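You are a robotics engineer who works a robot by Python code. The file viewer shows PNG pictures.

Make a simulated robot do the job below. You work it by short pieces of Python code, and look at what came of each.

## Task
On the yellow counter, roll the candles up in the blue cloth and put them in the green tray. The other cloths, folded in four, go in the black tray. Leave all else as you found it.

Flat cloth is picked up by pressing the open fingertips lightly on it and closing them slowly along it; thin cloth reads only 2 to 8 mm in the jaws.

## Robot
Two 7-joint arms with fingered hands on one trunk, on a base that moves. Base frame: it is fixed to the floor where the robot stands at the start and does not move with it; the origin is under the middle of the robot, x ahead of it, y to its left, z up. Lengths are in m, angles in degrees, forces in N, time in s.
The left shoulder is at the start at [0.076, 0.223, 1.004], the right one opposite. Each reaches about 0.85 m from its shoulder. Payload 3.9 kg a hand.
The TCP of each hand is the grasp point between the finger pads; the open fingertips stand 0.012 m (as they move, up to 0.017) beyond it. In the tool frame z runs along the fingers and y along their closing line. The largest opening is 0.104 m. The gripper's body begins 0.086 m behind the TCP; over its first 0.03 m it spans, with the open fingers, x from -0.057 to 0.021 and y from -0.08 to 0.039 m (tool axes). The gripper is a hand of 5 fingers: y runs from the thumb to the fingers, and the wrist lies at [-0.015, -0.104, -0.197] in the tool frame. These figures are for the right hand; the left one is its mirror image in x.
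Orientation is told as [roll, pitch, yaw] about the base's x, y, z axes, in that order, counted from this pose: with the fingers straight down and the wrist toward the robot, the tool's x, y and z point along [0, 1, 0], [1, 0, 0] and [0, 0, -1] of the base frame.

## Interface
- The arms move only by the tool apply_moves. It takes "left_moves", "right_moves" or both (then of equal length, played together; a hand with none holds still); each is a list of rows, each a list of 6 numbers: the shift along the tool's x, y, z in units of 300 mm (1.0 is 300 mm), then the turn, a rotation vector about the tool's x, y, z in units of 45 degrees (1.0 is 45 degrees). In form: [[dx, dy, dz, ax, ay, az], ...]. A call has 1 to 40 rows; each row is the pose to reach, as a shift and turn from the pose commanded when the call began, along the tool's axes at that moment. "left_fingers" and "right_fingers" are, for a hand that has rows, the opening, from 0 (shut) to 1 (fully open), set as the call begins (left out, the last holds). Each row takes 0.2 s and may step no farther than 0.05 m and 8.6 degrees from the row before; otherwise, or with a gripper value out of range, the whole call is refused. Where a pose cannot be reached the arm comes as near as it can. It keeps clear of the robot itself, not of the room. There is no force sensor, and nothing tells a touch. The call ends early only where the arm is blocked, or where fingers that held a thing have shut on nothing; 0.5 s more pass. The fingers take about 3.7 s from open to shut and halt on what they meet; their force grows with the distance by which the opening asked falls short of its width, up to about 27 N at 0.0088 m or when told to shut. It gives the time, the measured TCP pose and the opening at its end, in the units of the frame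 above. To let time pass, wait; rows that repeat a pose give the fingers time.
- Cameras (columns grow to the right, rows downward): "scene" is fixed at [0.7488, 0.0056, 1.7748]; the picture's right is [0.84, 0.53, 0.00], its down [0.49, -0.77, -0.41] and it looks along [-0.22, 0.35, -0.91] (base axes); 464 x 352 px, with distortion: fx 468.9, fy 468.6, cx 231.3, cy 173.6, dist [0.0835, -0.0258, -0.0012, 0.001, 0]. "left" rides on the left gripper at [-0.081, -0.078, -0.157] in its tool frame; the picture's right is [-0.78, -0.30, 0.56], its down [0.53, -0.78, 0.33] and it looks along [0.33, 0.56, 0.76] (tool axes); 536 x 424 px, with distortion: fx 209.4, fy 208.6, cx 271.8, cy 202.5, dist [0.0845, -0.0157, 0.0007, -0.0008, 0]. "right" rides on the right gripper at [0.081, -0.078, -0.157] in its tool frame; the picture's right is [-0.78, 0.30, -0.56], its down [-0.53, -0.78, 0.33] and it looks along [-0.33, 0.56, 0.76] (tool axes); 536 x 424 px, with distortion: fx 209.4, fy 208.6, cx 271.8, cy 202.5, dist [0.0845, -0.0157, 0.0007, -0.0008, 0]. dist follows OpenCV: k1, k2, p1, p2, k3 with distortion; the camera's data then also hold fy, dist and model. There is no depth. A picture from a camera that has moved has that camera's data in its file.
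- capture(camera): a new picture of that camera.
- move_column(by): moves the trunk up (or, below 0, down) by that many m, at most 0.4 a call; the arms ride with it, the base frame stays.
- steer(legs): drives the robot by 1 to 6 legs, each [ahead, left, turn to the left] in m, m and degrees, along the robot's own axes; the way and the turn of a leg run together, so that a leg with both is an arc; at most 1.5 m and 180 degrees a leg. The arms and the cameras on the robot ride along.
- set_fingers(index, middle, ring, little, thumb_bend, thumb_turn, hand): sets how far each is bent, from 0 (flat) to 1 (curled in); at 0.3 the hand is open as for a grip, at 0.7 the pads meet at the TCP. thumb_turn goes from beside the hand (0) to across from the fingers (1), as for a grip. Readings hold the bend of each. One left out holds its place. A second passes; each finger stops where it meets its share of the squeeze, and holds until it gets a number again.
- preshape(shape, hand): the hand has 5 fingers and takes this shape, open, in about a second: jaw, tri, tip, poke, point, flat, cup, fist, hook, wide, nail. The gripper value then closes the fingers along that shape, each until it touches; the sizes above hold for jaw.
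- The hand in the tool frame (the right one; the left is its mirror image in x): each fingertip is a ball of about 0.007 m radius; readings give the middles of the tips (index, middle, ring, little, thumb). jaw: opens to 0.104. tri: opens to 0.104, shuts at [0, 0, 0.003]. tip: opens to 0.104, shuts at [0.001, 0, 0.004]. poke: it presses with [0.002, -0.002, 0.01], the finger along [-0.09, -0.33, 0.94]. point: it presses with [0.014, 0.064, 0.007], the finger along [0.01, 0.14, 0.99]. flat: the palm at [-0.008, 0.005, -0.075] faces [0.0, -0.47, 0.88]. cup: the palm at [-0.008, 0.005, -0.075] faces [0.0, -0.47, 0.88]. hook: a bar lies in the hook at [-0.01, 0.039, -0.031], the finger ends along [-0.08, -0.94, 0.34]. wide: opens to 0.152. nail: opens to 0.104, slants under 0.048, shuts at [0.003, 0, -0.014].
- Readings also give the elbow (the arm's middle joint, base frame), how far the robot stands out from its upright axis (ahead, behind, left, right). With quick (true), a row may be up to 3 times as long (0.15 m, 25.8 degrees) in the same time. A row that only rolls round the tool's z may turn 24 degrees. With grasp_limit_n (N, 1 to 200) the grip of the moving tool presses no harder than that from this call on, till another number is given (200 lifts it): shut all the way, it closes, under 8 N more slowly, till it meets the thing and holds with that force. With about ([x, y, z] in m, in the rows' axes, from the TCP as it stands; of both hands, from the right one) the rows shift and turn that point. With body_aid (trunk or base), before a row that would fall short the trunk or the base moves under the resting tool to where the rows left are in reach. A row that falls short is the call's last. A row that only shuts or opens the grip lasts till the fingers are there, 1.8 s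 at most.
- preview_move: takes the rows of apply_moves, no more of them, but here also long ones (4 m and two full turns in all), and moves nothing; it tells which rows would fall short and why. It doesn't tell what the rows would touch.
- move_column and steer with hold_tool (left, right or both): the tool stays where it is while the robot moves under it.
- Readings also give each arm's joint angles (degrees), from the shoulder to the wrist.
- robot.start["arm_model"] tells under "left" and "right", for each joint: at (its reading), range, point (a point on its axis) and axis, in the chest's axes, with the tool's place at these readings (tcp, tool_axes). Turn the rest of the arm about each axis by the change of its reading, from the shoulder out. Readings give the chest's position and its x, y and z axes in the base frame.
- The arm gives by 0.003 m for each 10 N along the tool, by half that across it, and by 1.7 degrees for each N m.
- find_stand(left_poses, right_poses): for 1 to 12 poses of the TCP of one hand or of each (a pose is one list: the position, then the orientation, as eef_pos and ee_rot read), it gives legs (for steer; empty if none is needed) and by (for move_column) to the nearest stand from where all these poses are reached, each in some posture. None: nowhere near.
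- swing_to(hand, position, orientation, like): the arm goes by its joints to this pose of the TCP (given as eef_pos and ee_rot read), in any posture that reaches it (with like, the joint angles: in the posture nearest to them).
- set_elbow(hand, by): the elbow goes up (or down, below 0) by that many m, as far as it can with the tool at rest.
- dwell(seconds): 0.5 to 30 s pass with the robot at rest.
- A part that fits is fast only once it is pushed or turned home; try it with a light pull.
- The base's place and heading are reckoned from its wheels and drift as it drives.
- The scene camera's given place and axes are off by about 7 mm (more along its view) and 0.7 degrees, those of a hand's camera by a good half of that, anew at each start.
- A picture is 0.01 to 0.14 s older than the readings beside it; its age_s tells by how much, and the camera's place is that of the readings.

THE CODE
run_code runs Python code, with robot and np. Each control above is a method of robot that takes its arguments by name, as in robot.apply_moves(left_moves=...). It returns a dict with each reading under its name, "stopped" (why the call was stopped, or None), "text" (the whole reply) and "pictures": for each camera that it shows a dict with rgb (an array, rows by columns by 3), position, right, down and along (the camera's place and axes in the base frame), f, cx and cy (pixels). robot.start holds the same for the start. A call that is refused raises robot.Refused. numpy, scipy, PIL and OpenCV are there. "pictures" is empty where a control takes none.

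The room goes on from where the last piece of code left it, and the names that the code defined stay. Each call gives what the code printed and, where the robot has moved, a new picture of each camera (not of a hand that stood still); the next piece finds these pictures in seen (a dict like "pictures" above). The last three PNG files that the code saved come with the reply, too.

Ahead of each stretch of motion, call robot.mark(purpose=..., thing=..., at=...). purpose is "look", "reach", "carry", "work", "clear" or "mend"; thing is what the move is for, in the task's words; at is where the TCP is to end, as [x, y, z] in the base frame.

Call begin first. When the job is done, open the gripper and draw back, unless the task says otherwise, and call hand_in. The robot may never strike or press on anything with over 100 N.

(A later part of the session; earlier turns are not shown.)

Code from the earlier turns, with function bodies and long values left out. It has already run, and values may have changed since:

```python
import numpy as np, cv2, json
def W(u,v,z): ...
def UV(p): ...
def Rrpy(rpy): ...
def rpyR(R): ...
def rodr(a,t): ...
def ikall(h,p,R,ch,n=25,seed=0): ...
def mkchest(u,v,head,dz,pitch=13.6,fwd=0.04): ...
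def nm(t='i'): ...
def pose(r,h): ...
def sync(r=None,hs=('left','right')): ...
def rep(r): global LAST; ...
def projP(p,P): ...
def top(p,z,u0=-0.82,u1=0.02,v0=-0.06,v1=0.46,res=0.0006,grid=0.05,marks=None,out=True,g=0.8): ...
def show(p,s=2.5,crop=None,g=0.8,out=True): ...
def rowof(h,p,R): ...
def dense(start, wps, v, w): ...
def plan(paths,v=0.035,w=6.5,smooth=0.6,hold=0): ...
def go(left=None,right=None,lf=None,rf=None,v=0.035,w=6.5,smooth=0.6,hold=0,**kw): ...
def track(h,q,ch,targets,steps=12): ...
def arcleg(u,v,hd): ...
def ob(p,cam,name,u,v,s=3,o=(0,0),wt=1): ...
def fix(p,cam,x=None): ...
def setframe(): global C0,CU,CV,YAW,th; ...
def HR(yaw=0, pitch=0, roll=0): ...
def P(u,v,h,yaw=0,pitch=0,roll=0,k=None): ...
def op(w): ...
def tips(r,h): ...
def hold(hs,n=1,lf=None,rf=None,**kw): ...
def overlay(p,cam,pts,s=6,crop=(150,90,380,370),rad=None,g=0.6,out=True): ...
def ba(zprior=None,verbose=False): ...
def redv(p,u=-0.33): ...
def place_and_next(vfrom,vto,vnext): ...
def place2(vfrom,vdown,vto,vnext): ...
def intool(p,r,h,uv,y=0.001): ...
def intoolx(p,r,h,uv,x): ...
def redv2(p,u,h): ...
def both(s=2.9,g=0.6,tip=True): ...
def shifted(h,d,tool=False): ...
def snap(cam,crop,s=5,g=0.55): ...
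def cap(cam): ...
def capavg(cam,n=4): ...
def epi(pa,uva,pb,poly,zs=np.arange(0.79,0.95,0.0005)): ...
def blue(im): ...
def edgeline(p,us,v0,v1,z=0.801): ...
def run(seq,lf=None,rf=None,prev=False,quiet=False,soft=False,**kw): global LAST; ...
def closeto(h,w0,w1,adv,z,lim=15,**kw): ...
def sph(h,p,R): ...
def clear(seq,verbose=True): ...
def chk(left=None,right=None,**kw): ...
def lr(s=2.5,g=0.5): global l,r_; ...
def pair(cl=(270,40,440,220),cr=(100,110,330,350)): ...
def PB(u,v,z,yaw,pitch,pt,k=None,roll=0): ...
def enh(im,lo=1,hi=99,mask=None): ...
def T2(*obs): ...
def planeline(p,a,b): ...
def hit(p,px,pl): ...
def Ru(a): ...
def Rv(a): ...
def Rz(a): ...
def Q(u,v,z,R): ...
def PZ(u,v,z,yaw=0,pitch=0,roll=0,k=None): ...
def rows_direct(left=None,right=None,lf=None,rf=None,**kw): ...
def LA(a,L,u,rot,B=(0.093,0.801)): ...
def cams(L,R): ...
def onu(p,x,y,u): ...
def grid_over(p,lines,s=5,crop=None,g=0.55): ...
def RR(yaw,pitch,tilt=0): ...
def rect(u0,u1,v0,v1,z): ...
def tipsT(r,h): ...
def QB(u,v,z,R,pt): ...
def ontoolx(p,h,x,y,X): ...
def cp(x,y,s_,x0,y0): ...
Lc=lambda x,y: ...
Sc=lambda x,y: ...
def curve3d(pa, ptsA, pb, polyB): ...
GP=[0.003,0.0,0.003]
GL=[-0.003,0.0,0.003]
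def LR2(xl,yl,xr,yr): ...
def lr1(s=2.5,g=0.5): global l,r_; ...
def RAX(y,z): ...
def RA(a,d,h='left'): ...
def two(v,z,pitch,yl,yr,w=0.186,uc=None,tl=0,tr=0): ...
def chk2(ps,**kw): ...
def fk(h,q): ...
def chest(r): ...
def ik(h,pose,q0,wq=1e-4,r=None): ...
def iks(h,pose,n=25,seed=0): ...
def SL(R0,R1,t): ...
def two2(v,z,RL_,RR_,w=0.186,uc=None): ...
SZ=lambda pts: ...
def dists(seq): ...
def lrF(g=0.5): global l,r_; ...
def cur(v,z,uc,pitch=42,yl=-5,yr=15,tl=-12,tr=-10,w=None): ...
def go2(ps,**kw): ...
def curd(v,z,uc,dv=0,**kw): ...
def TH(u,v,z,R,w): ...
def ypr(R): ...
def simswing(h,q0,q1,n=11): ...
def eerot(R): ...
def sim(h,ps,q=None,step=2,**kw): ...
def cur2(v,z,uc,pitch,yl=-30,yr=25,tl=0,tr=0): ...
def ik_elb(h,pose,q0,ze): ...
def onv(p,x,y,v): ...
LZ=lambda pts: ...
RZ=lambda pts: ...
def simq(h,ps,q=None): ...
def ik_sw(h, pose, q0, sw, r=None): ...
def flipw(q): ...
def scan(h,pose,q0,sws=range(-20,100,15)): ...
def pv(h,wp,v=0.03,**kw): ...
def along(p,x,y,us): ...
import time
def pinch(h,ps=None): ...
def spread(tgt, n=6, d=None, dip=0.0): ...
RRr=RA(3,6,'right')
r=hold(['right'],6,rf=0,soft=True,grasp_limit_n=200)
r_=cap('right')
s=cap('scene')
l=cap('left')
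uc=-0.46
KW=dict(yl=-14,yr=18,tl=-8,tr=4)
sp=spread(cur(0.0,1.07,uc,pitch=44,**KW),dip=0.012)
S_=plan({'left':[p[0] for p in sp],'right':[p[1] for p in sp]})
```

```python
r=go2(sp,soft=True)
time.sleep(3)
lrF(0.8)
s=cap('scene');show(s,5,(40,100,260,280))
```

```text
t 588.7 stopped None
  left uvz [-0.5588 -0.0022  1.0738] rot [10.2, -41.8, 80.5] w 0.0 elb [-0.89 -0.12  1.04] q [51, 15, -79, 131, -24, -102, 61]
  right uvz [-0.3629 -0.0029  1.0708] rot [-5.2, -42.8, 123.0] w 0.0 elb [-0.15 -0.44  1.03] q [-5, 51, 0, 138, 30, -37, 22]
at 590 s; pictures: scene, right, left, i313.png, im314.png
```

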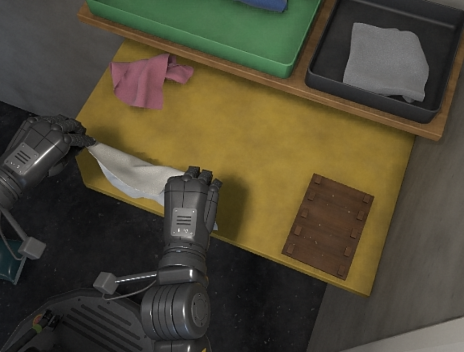

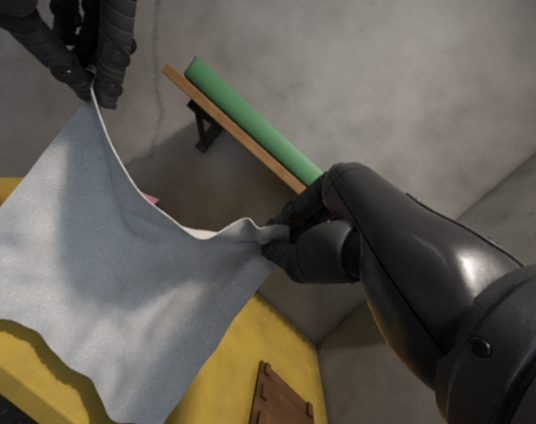

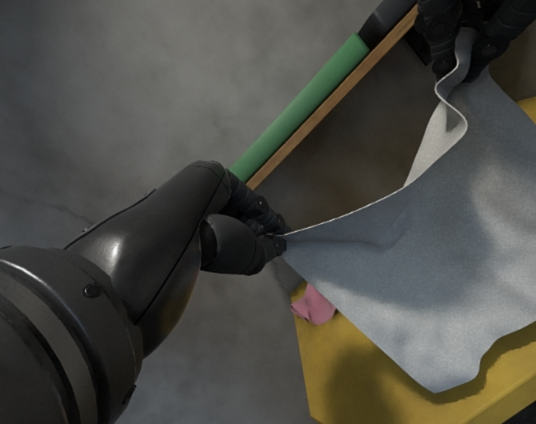

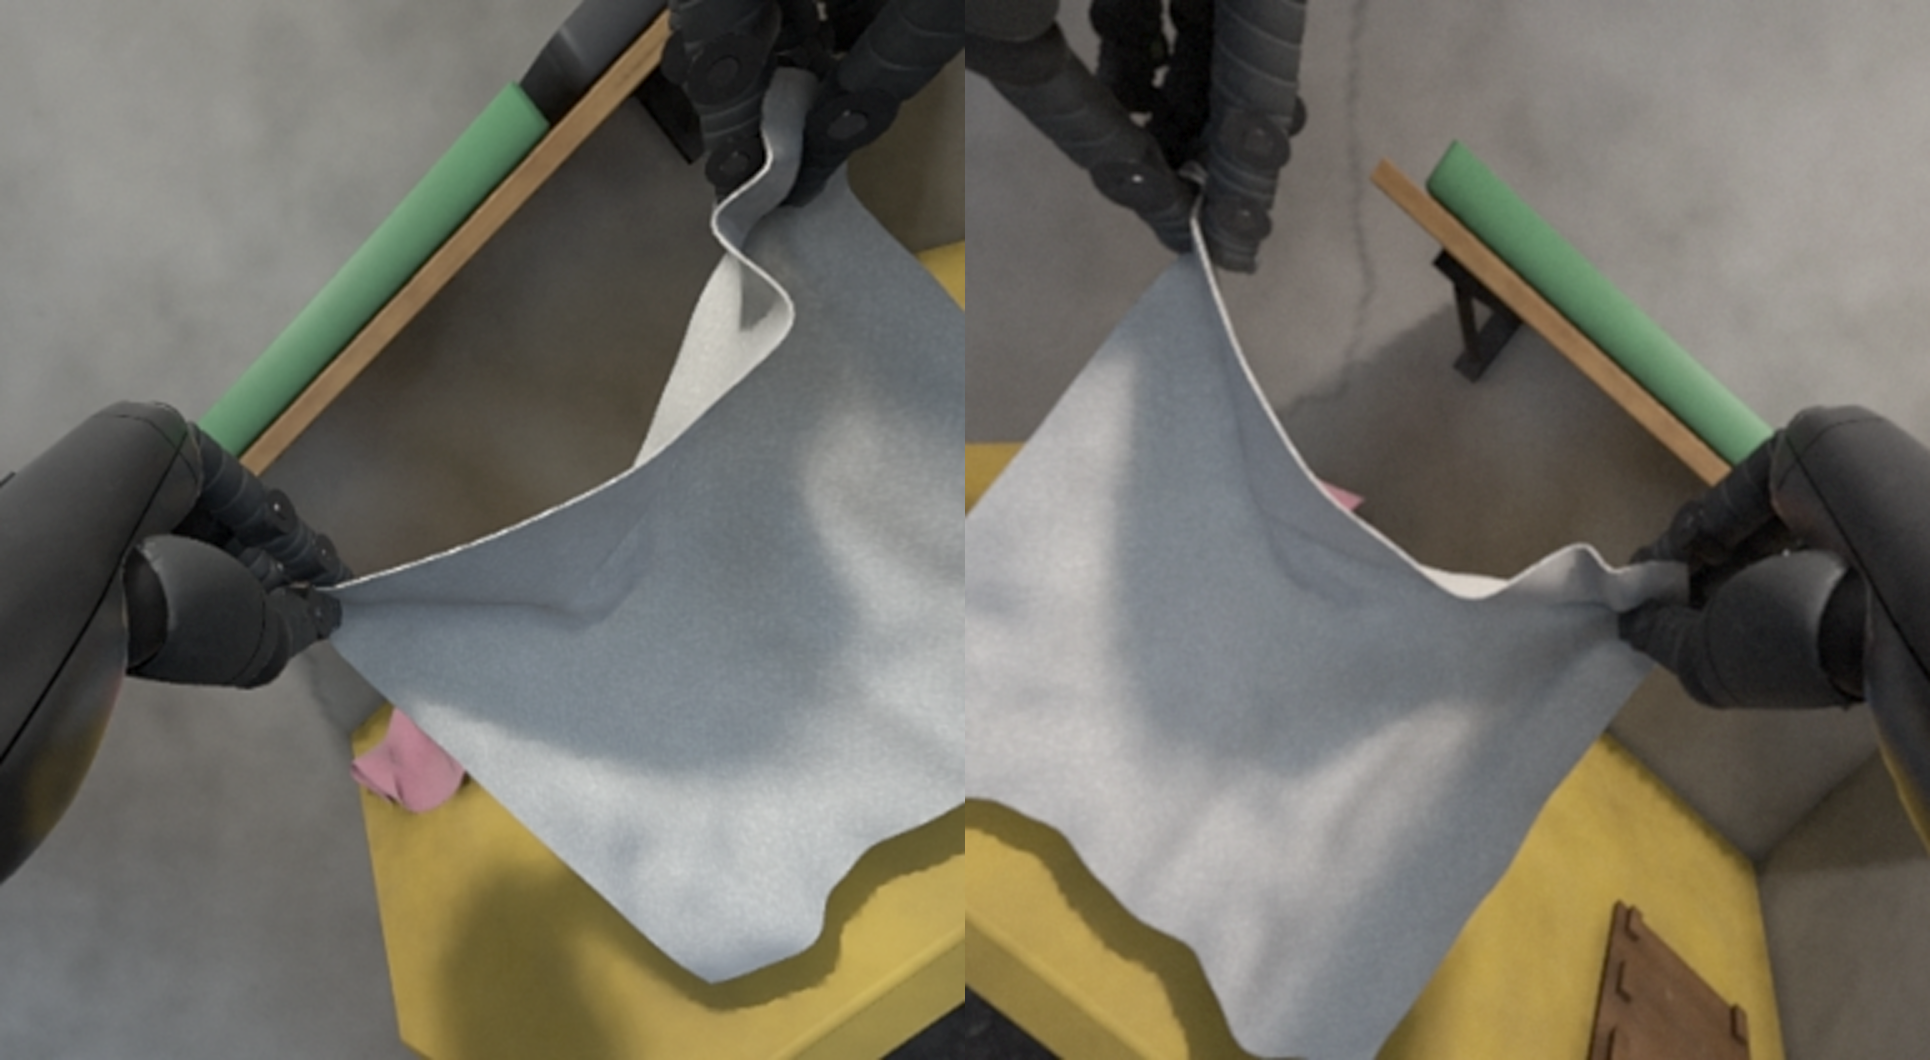

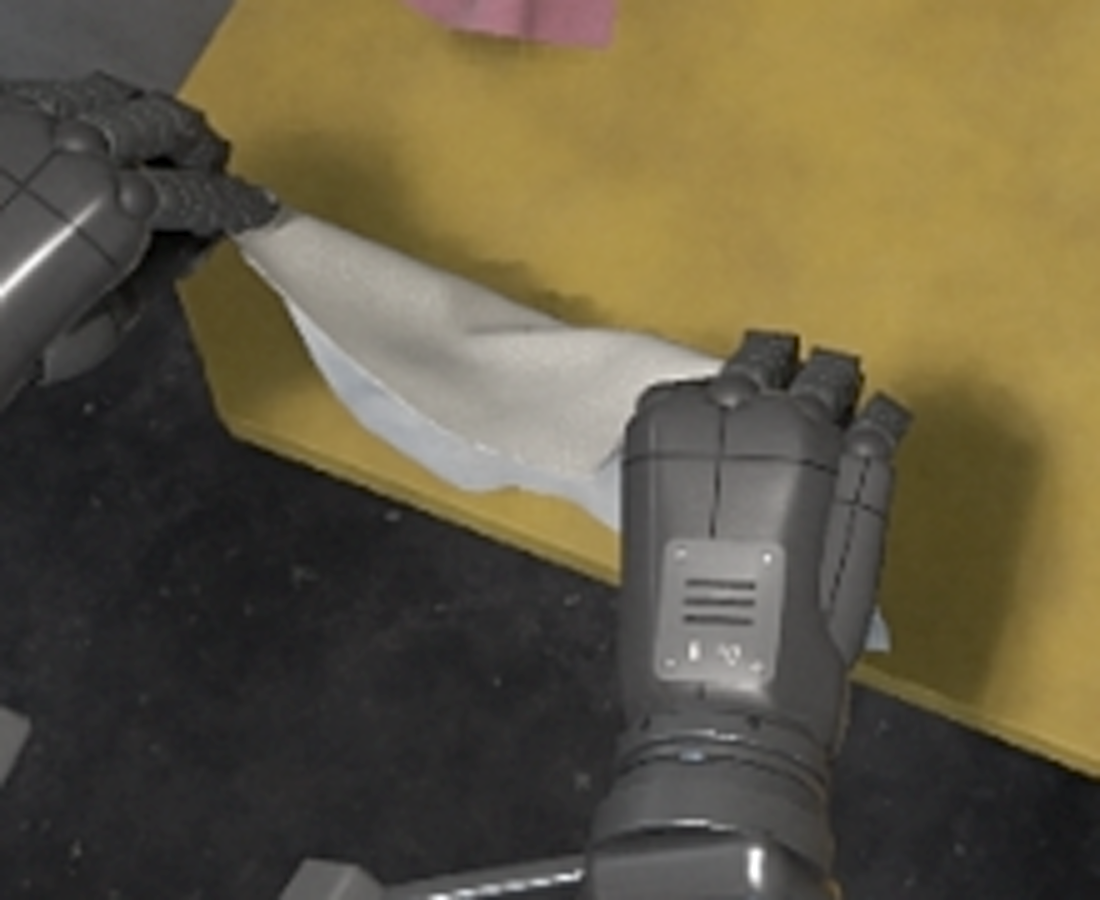

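```python
pl=[(335,588),(450,552),(550,510),(640,468),(720,400),(790,325),(770,280),(720,235),(715,210),(770,160),(765,120),(778,70)]
pr=[(1197,215),(1215,290),(1260,400),(1320,480),(1420,568),(1470,597),(1510,582),(1550,560),(1585,545),(1620,570),(1650,563),(1688,563)]
out=curve3d(l,[cp(x,y,2.5,150,0) for x,y in pl],r_,[cp(x-965,y,2.5,0,0) for x,y in pr])
X=np.array([o[0] for o in out]);print(np.linalg.norm(np.diff(X,axis=0),axis=1).cumsum().round(3))
print(pinch('left'),pinch('right'))
print('corner tip R',LR2(778,70,1688,563))
for v in(-0.02,0,0.02,0.04): print('BL',onv(l,*cp(712,982,2.5,150,0),v),'BR',onv(s,*cp(888,650,5,40,100),v))
print('bottom mid',LR2(865,850,1055,828),LR2(820,935,965,797))
```

```text
[283.5 234.7] (array([-0.5471, -0.0172,  1.0766]), 0.0)
[329.5 220.3] (array([-0.5121, -0.035 ,  1.0657]), 0.0)
[369.5 203.5] (array([-0.4864, -0.0488,  1.0614]), 0.0)
[405.5 186.7] (array([-0.4636, -0.049 ,  1.0538]), 0.0)
[437.5 159.5] (array([-0.4524, -0.0716,  1.0659]), 0.0)
[465.5 129.5] (array([-0.4496, -0.0926,  1.0794]), 0.0)
[457.5 111.5] (array([-0.4564, -0.1044,  1.0924]), 0.0)
[437.5  93.5] (array([-0.4622, -0.1108,  1.104 ]), 0.0)
[435.5  83.5] (array([-0.3784,  0.0018,  1.075 ]), 0.0003)
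[457.5  63.5] (array([-0.3808, -0.0241,  1.082 ]), 0.0001)
[455.5  47.5] (array([-0.373 , -0.02  ,  1.0899]), 0.0)
[460.7  27.5] (array([-0.3676, -0.0237,  1.097 ]), 0.0008)
[0.041 0.07  0.094 0.122 0.147 0.166 0.181 0.324 0.351 0.363 0.372]
[-0.555  0.     1.07 ] [-0.365  0.     1.07 ]
corner tip R (array([-0.3676, -0.0237,  1.097 ]), [0.0008, 0.0008])
BL [-0.5554 -0.02    0.878 ] BR [-0.321  -0.02    0.9064]
BL [-0.5603  0.      0.8476] BR [-0.3315  0.      0.8329]
BL [-0.5653  0.02    0.8172] BR [-0.3421  0.02    0.7593]
BL [-0.5703  0.04    0.7869] BR [-0.3527  0.04    0.6857]
bottom mid (array([-0.4802,  0.007 ,  0.8403]), [0.0021, 0.0021]) (array([-0.5169,  0.0089,  0.8211]), [0.0003, 0.0003])
at 590 s; pictures: none, as the robot has not moved
```

```python
Wd=0.201
KW=dict(yl=-12,yr=16,tl=-10,tr=12)
f1=[cur(v,z,uc,pitch=p_,**KW) for v,z,p_ in[(-0.034,1.045,44),(-0.036,0.96,42),(0,0.912,42),(0.09,0.868,42),(0.178,0.845,42)]]
S_=plan({'left':[p[0] for p in f1],'right':[p[1] for p in f1]},v=0.026);clear(S_)
for h in('left','right'):
    o=simq(h,S_[h]);print(h,round(max(x[1] for x in o),4),o[-1][0].round().astype(int),o[-1][2].round(2),[int(x[0][5]) for x in o])
chk(left=[p[0] for p in f1],right=[p[1] for p in f1],v=0.026)
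r=go2(f1,v=0.026,soft=True)
lrF(0.8)
s=cap('scene');top(s,0.803,u0=-0.70,u1=-0.2,v0=-0.08,v1=0.30,res=0.0005)
```

```text
clear {}
left 0.0 [ 49  13 -87  75 -32 -60  92] [-0.87 -0.13  1.03] [-103, -105, -105, -103, -101, -97, -94, -90, -86, -81, -77, -73, -69, -65, -61, -59]
right 0.0 [ 23  31 -34  79  20  -9   6] [-0.23 -0.31  0.98] [-38, -38, -36, -33, -30, -27, -24, -22, -21, -19, -18, -16, -14, -12, -10, -9]
clear {}
17 rows every row is in reach
left 
t 594.2 stopped None
  left uvz [-0.563   0.1766  0.8487] rot [12.4, -39.4, 81.3] w 0.0 elb [-0.88 -0.14  1.01] q [45, 13, -81, 76, -35, -58, 88]
  right uvz [-0.3576  0.1761  0.8475] rot [-14.6, -37.8, 126.9] w 0.0 elb [-0.23 -0.31  0.98] q [22, 31, -33, 80, 19, -9, 7]
at 594 s; pictures: scene, right, left, i315.png, top316.png
```

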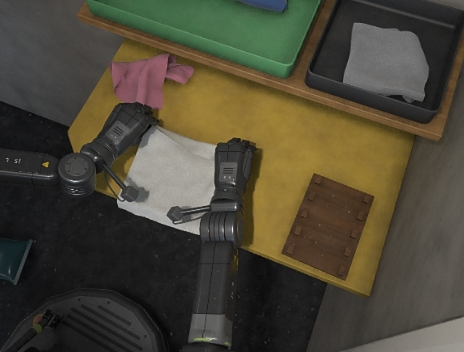

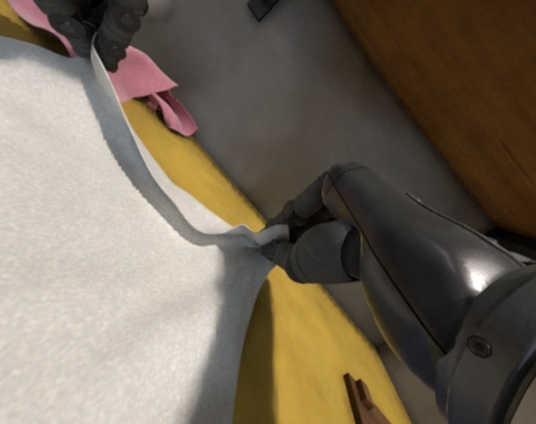

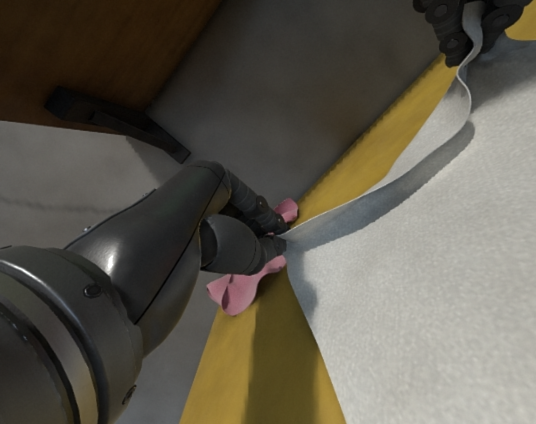

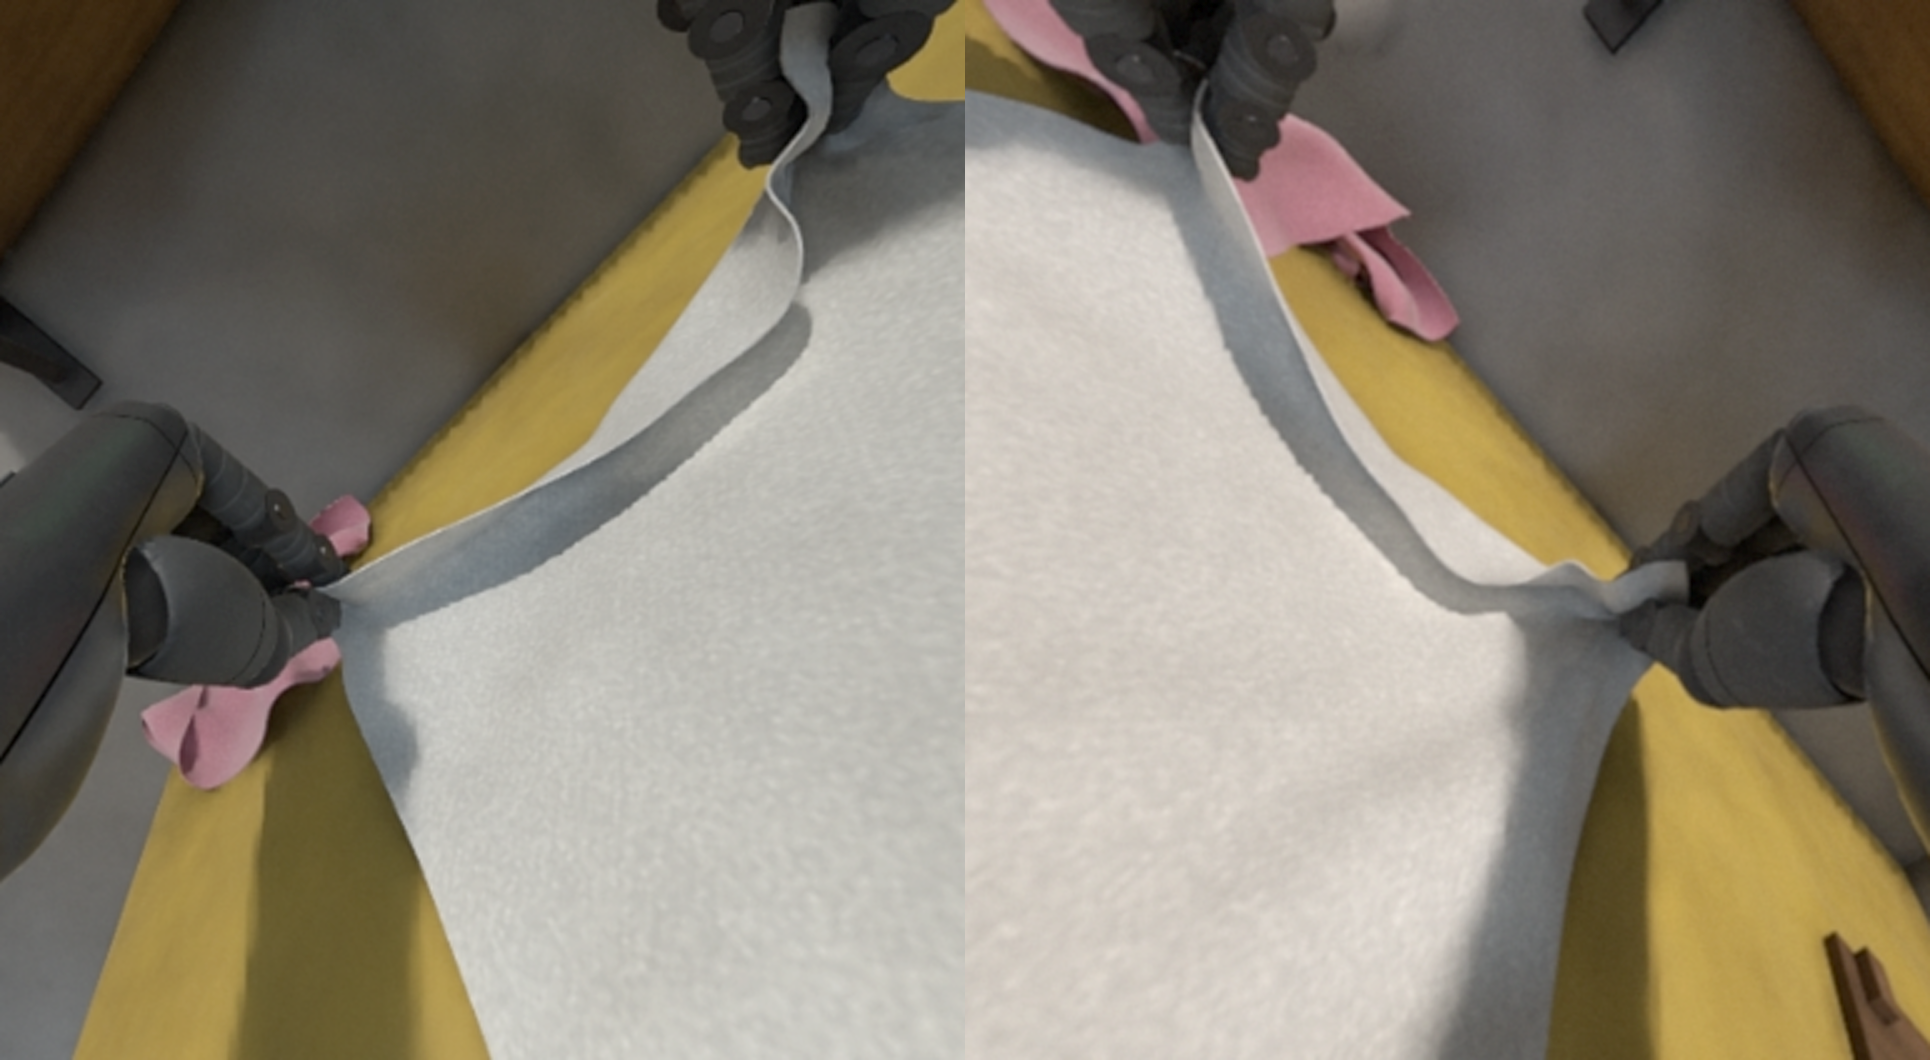

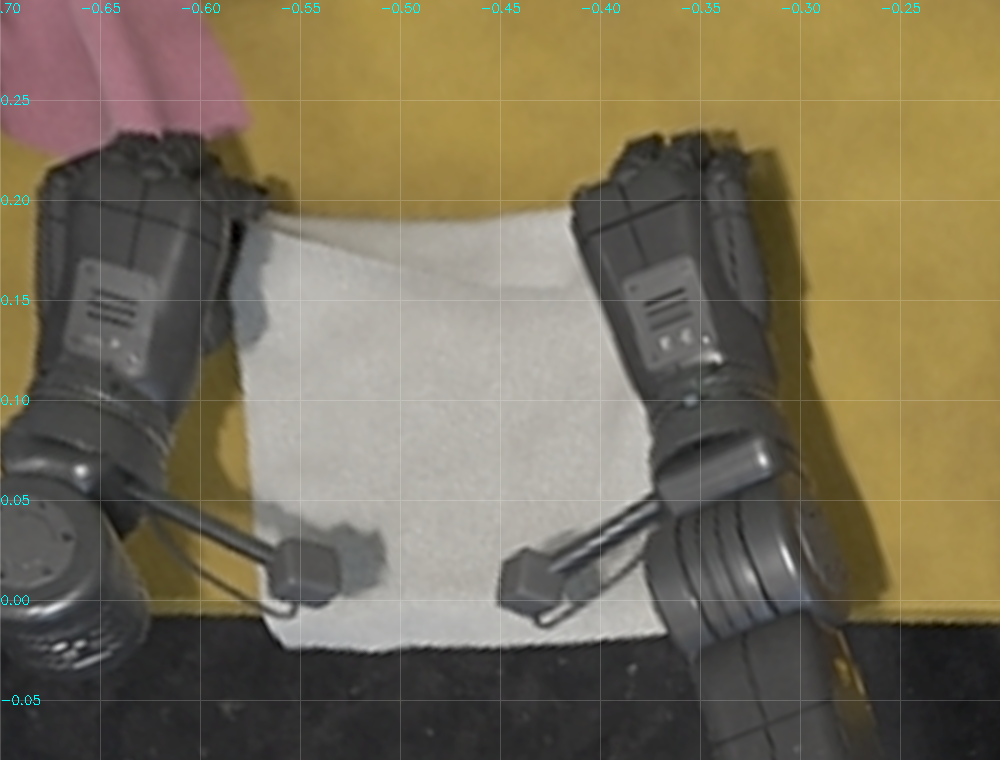

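```python
Wd=0.204
uc=-0.459
f2=[curd(v,z,uc,dv=dv,pitch=p_,**KW) for v,z,dv,p_ in[(0.158,0.876,0.002,42),(0.09,0.890,0.005,42),(0.025,0.862,0.008,44),(0.0,0.822,0.009,46)]]
S_=plan({'left':[p[0] for p in f2],'right':[p[1] for p in f2]},v=0.024);clear(S_)
for h in('left','right'):
    o=simq(h,S_[h]);print(h,round(max(x[1] for x in o),4),o[-1][0].round().astype(int),o[-1][2].round(2),[int(x[0][5]) for x in o])
chk(left=[p[0] for p in f2],right=[p[1] for p in f2],v=0.024)
r=go2(f2,v=0.024,soft=True)
lrF(0.8)
s=cap('scene');top(s,0.803,u0=-0.70,u1=-0.2,v0=-0.08,v1=0.30,res=0.0005)
```

```text
clear {}
left 0.0 [ 30  17 -92  97 -53 -80  89] [-0.91 -0.21  0.97] [-59, -62, -66, -69, -72, -75, -77, -78, -79, -79, -79]
right 0.0 [-14  33 -15 104   8  -1   7] [-0.23 -0.49  0.97] [-10, -14, -16, -17, -18, -17, -15, -12, -8, -3, 0]
clear {}
12 rows every row is in reach
left 
t 597.6 stopped None
  left uvz [-0.5628 -0.0059  0.8256] rot [13.3, -43.3, 80.1] w 0.0 elb [-0.91 -0.21  0.97] q [30, 17, -92, 97, -53, -80, 89]
  right uvz [-0.3546  0.003   0.8238] rot [-15.4, -41.7, 128.1] w 0.0 elb [-0.23 -0.49  0.97] q [-14, 33, -15, 104, 8, 0, 8]
at 598 s; pictures: scene, right, left, i317.png, top318.png
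```

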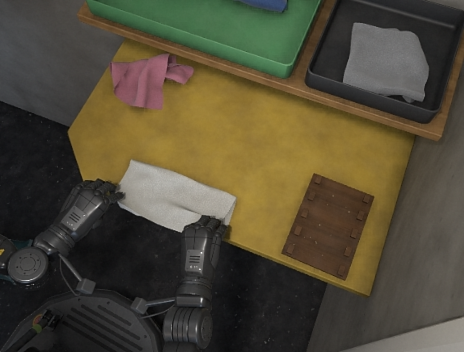

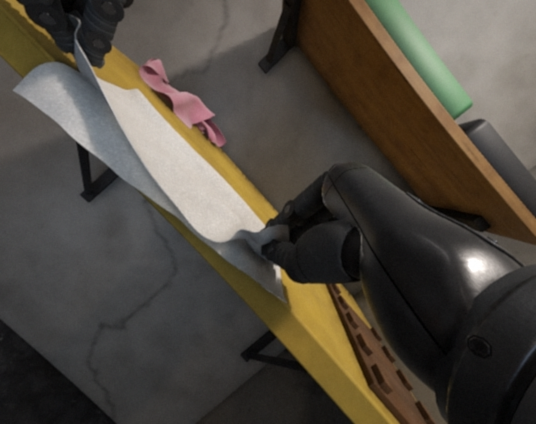

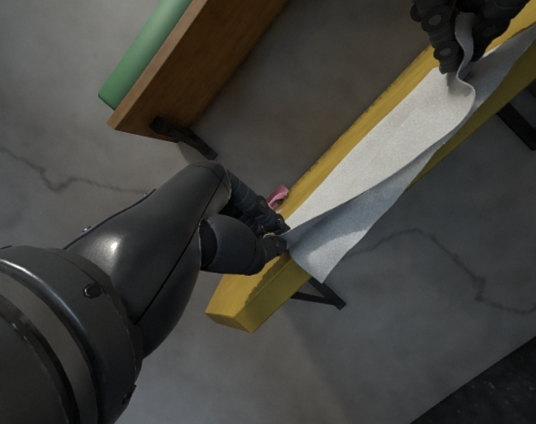

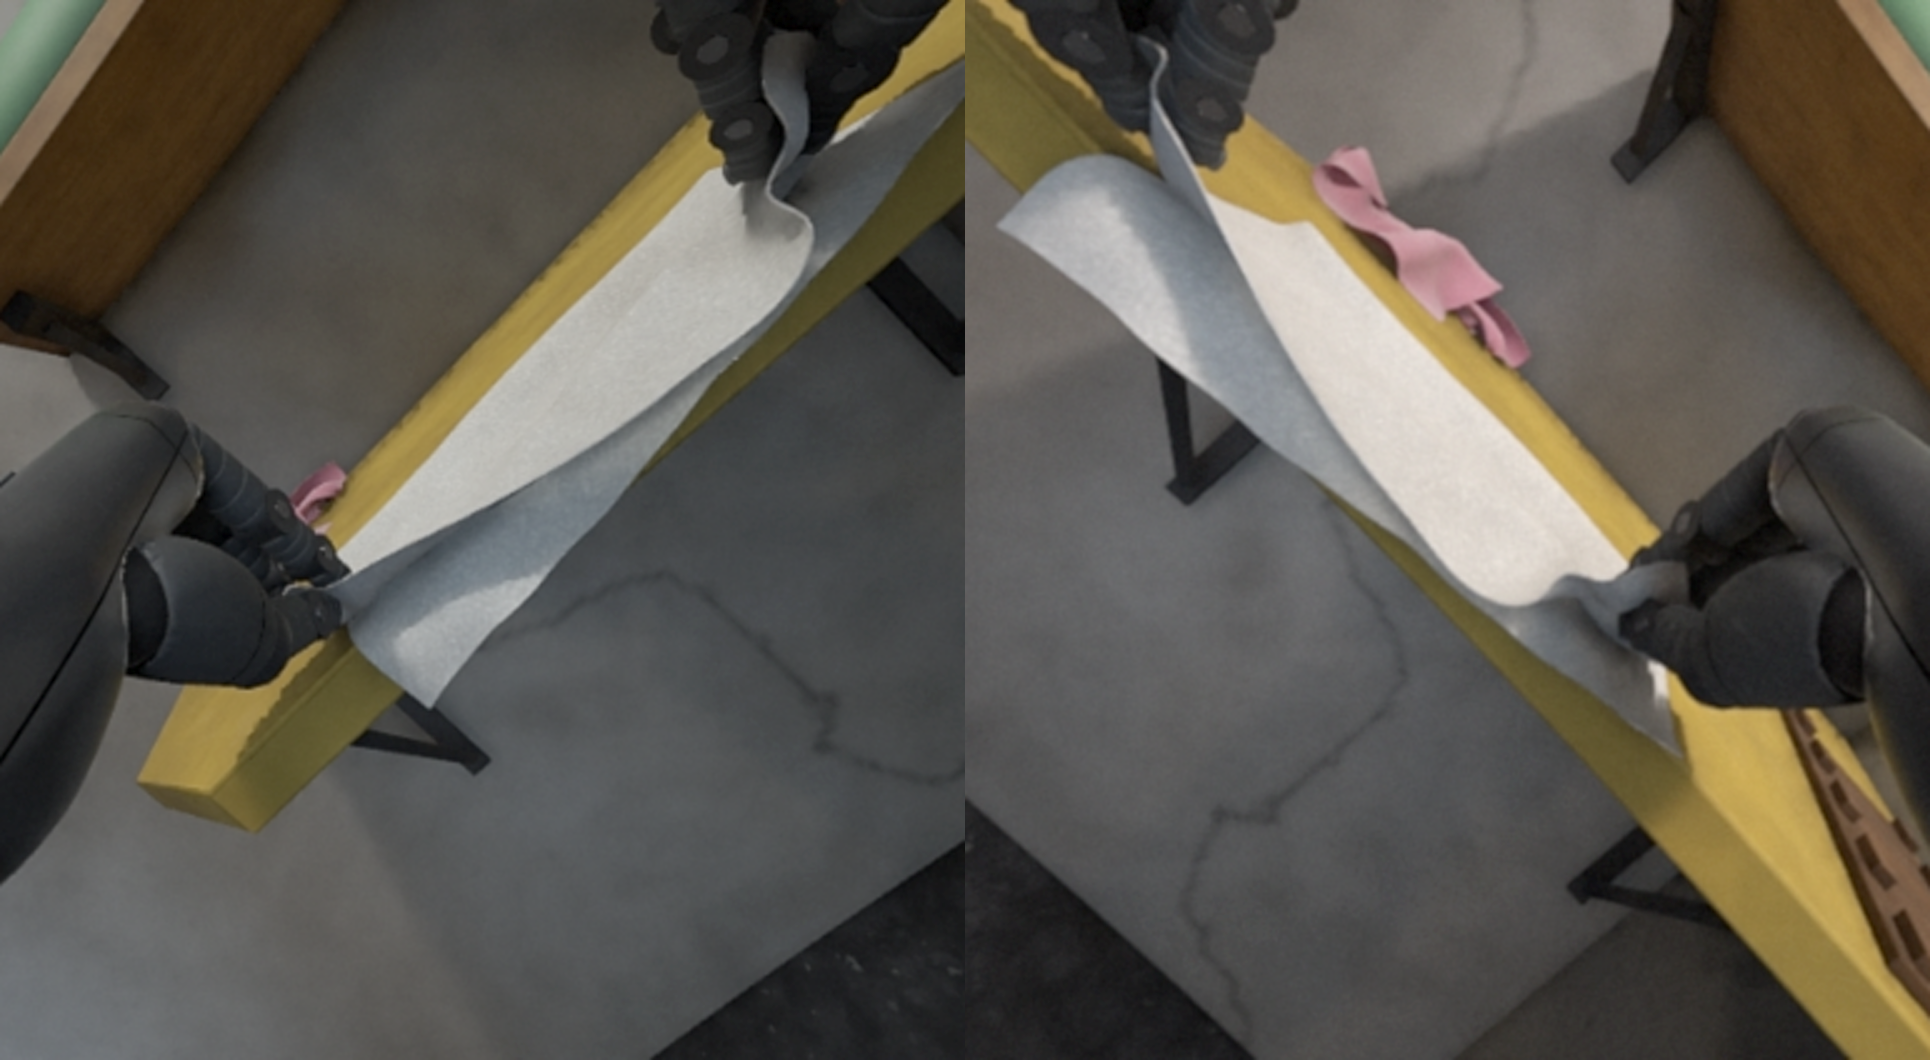

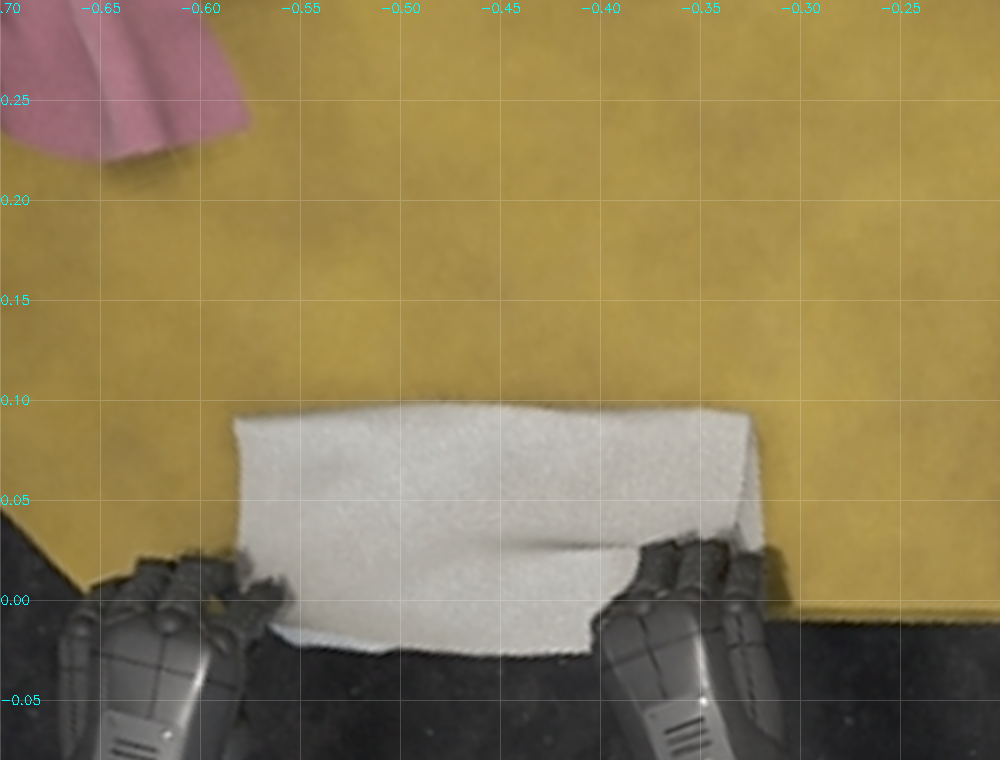

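```python
print('BL',LR2(433,707,1000,226),'BR',LR2(963,62,1680,755),'TL',LR2(290,583,1140,40),'TR',LR2(770,35,1688,563))
print('mid bottom',LR2(640,470,1255,440))
for yaw,pitch in[(-38,66),(-30,66),(-38,60)]:
    Rp=RR(yaw,pitch)
    wp=[QB(-0.37,-0.04,0.85,RR(10,50,8),GP),QB(-0.48,-0.055,0.83,RR(-15,60),GP),TH(-0.585,-0.06,0.76,Rp,0.055),TH(-0.555,-0.008,0.755,Rp,0.055)]
    o=simq('right',plan({'right':wp})['right']);print(yaw,pitch,round(max(x[1] for x in o),4),[x[0][4:].round().astype(int).tolist() for x in o[::2]],o[-1][0].round().astype(int),o[-1][2].round(2),pv('right',wp)[1][:160].replace('\n',' '))
```

```text
BL (array([-0.5587, -0.0195,  0.7715]), [0.0018, 0.0018]) BR (array([-0.2987,  0.0177,  0.7931]), [0.0043, 0.0043]) TL (array([-0.5588, -0.0241,  0.837 ]), [0.0031, 0.0031]) TR (array([-0.3629, -0.0173,  0.8491]), [0.0017, 0.0017])
mid bottom (array([-0.465 , -0.0443,  0.7943]), [0.0039, 0.0039])
-38 66 0.0 [[7, 0, 7], [2, 5, 0], [-3, 16, -10], [0, 34, -23], [26, 59, -49], [43, 82, -57], [45, 81, -56]] [  1 -23 -24  47  45  81 -56] [-0.53 -0.39  0.94] right hand would fall short: row 9, 12, 13 (row 9: the arm would meet the robot's body; short by 0.01 m and 2.0 degrees; the last pose is in reach with the trun
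-30 66 0.0 [[7, 0, 7], [2, 5, 0], [-3, 17, -11], [3, 36, -26], [24, 61, -47], [32, 70, -50]] [ -6 -22 -18  56  33  69 -50] [-0.53 -0.42  0.94] right hand would fall short: row 10 (row 10: the arm would meet the robot's body; short by 0.017 m and 3.0 degrees; another posture of the arm reaches the last 
-38 60 0.0 [[7, 0, 7], [2, 5, 1], [-3, 16, -10], [-1, 32, -22], [29, 54, -52], [47, 75, -62], [49, 74, -61]] [ -3 -23 -24  55  49  74 -61] [-0.53 -0.41  0.94] right hand would fall short: row 9, 10, 11, 12, 13 (row 9: the arm would meet the robot's body; short by 0.022 m and 5.0 degrees; the last pose is in reach with
at 598 s; pictures: scene
```

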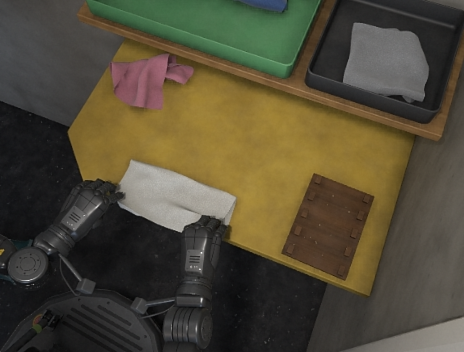

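```python
a_=shifted('left',(0.001,-0.008,-0.004));b_=shifted('right',(0.005,0.001,-0.001))
r=run({'left':[a_,a_],'right':[b_,b_]},soft=True,quiet=True)
robot.mark(purpose='clear',thing='white cloth',at=list(map(float,W(-0.38,-0.06,0.86))))
r=hold(['left','right'],3,lf=op(0.034),rf=op(0.055),soft=True,quiet=True)
Lw=[QB(-0.572,-0.03,0.845,RR(-14,46,-10),GL),QB(-0.63,-0.02,0.90,RR(-25,44,-6),GL),QB(-0.68,0.05,0.97,RR(-35,42,0),GL)]
Rw_=[QB(-0.350,-0.022,0.845,RR(14,48,10),GP),QB(-0.375,-0.045,0.852,RR(5,58,4),GP),QB(-0.44,-0.06,0.83,RR(-10,66,0),GP)]
S_=plan({'left':Lw,'right':Rw_},v=0.03);clear(S_)
for h in('left','right'):
    o=simq(h,S_[h]);print(h,round(max(x[1] for x in o),4),o[-1][0].round().astype(int),o[-1][2].round(2),[int(x[0][5]) for x in o])
r=go(left=Lw,right=Rw_,v=0.03,soft=True)
lr1(g=0.8)
s=cap('scene');top(s,0.803,u0=-0.70,u1=-0.2,v0=-0.08,v1=0.30,res=0.0005)
```

```text
clear {}
left 0.0 [ 51  58 -86 124 -31 -39  96] [-1.09 -0.21  1.12] [-80, -80, -76, -71, -64, -58, -50, -43, -38]
right 0.0 [-29  -9  -4  96   2  36 -13] [-0.47 -0.56  0.95] [0, 2, 6, 12, 17, 22, 27, 32, 36]
t 603.1 stopped None
  left uvz [-0.6841  0.0492  0.9717] rot [-0.3, -42.3, 66.6] w 0.0347 elb [-1.1  -0.2   1.12] q [50, 58, -86, 125, -32, -39, 96]
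  right uvz [-0.4388 -0.0634  0.8302] rot [-0.5, -66.4, 92.1] w 0.0549 elb [-0.45 -0.56  0.95] q [-29, -6, -7, 96, 8, 38, -17]
at 603 s; pictures: scene, right, left, i319.png, top320.png
```

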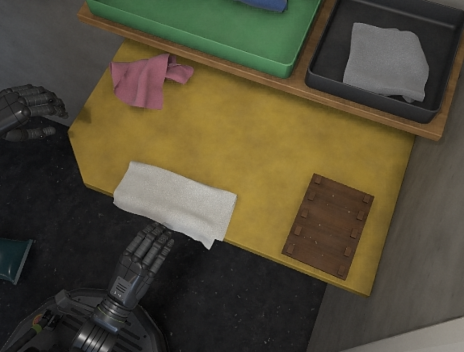

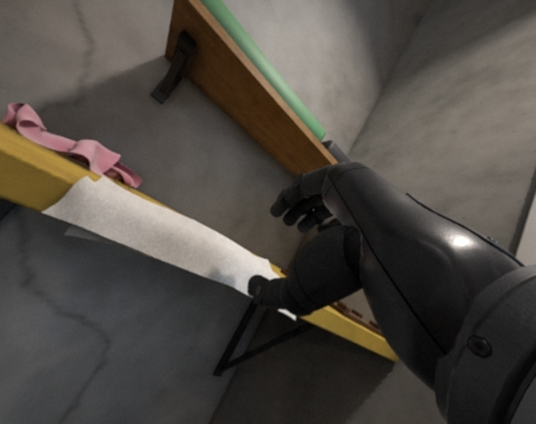

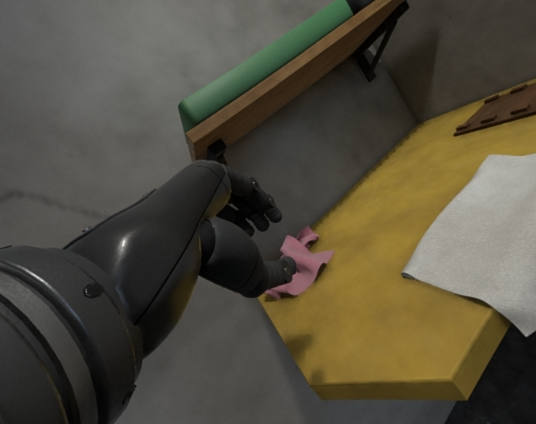

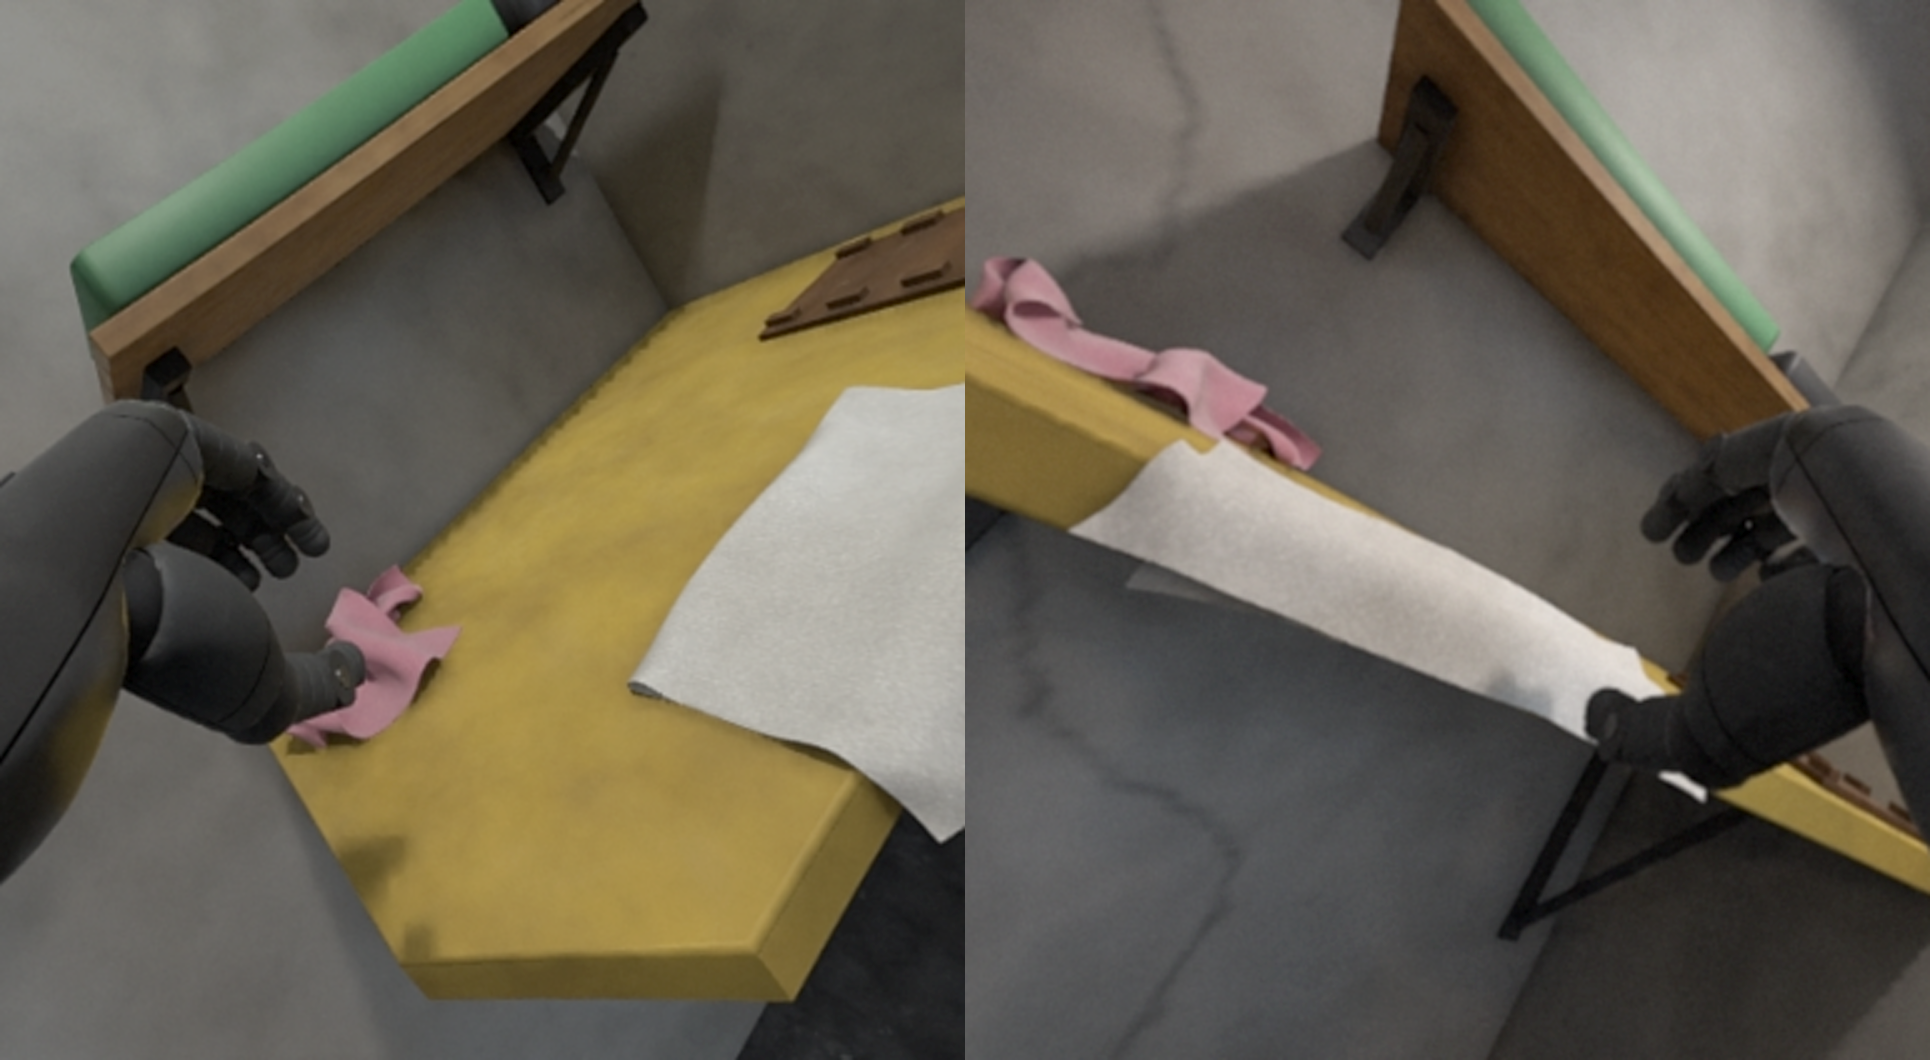

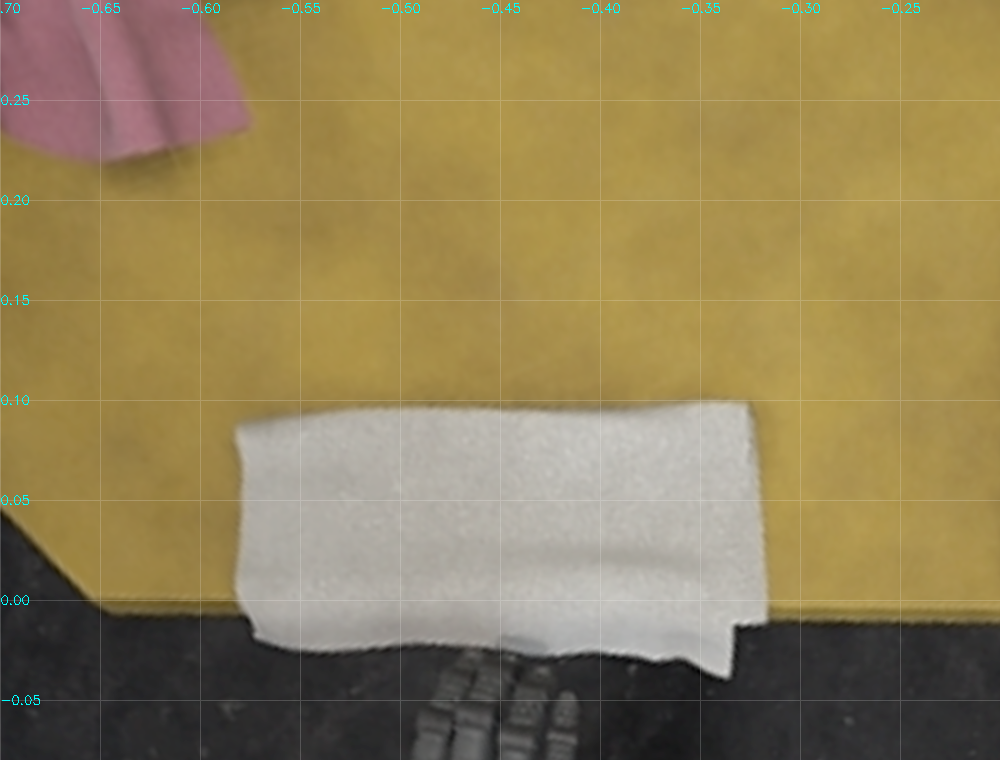

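```python
def s_px(u,v,z=0.803):
    x,y=projP(s,np.array([W(u,v,z)]));return float(x[0]),float(y[0])
print('TR',T2((r_,*cp(1705-965,800,2.5,0,0)),(s,*s_px(-0.335,-0.040))))
print('TL',T2((r_,*cp(1070-965,530,2.5,0,0)),(s,*s_px(-0.573,-0.019)),(l,*cp(940,842,2.5,150,0))))
for v in(-0.02,-0.01,0): print('BL',onv(r_,*cp(1127-965,587,2.5,0,0),v))
print('hem',T2((r_,*cp(1595-965,742,2.5,0,0)),(s,*s_px(-0.40,-0.027))))
Rp=RR(8,62)
wp=[TH(-0.40,-0.085,0.775,RR(0,64),0.05),TH(-0.346,-0.06,0.765,Rp,0.04),TH(-0.347,-0.024,0.763,Rp,0.04)]
o=simq('right',plan({'right':wp})['right']);print(round(max(x[1] for x in o),4),o[-1][0].round().astype(int),o[-1][2].round(2),pv('right',wp))
```

```text
TR (array([-0.3387, -0.0339,  0.7703]), [0.0015, 0.0015])
TL (array([-0.5817, -0.013 ,  0.774 ]), [0.0033, 0.0026, 0.0039])
BL [-0.5651 -0.02    0.7641]
BL [-0.5658 -0.01    0.7613]
BL [-0.5665  0.      0.7584]
hem (array([-0.4039, -0.0219,  0.7723]), [0.0032, 0.0032])
0.0 [-15  21 -12  82  11  35   7] [-0.29 -0.5   0.94] (6, 'every row is in reach\nright ')
at 603 s; pictures: scene
```

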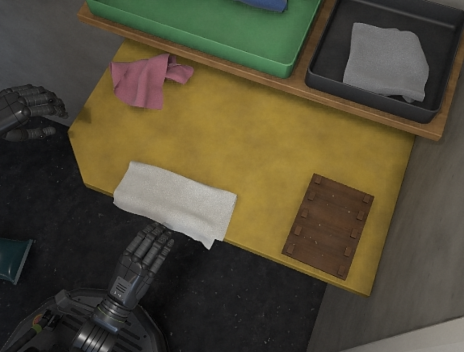

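```python
robot.mark(purpose='mend',thing='white cloth (square up the top corner)',at=list(map(float,W(-0.331,0.008,0.822))))
Rp=RR(10,60);w0=0.05
wp=[TH(-0.40,-0.088,0.775,RR(0,64),0.05),TH(-0.345,-0.065,0.752,Rp,w0),TH(-0.350,-0.027,0.750,Rp,w0)]
r=go(right=wp,rf=op(w0),v=0.026,soft=True,quiet=True)
b=TH(-0.350,-0.026,0.768,Rp,w0)
r=run({'right':[TH(-0.350,-0.025,0.759,Rp,w0),b]},soft=True,quiet=True)
c=TH(-0.350,-0.027,0.792,Rp,0.018)
r=run({'right':[(b[0]+(c[0]-b[0])*min(1,(i+1)/4),Rp) for i in range(5)]},rf=op(0.018),soft=True)
r_=cap('right');show(r_,6,(170,160,350,320),0.8)
s=cap('scene');top(s,0.803,u0=-0.45,u1=-0.25,v0=-0.08,v1=0.12,res=0.0003)
print([UV(t).round(3) for t in tips(r,'right')])
```

```text
t 608.1 stopped None
  left uvz [-0.683   0.0495  0.9722] rot [-0.3, -42.3, 66.5] w 0.0347 elb [-1.1  -0.2   1.12] q [50, 58, -86, 125, -32, -39, 96]
  right uvz [-0.352 -0.021  0.807] rot [-0.4, -60.1, 111.9] w 0.018 elb [-0.27 -0.51  0.95] q [-18, 26, -13, 90, 16, 31, 5]
[array([-0.36 , -0.013,  0.818]), array([-0.343, -0.01 ,  0.817]), array([-0.326, -0.01 ,  0.819]), array([-0.309, -0.016,  0.826]), array([-0.352, -0.025,  0.796])]
at 608 s; pictures: scene, right, im321.png, top322.png
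```

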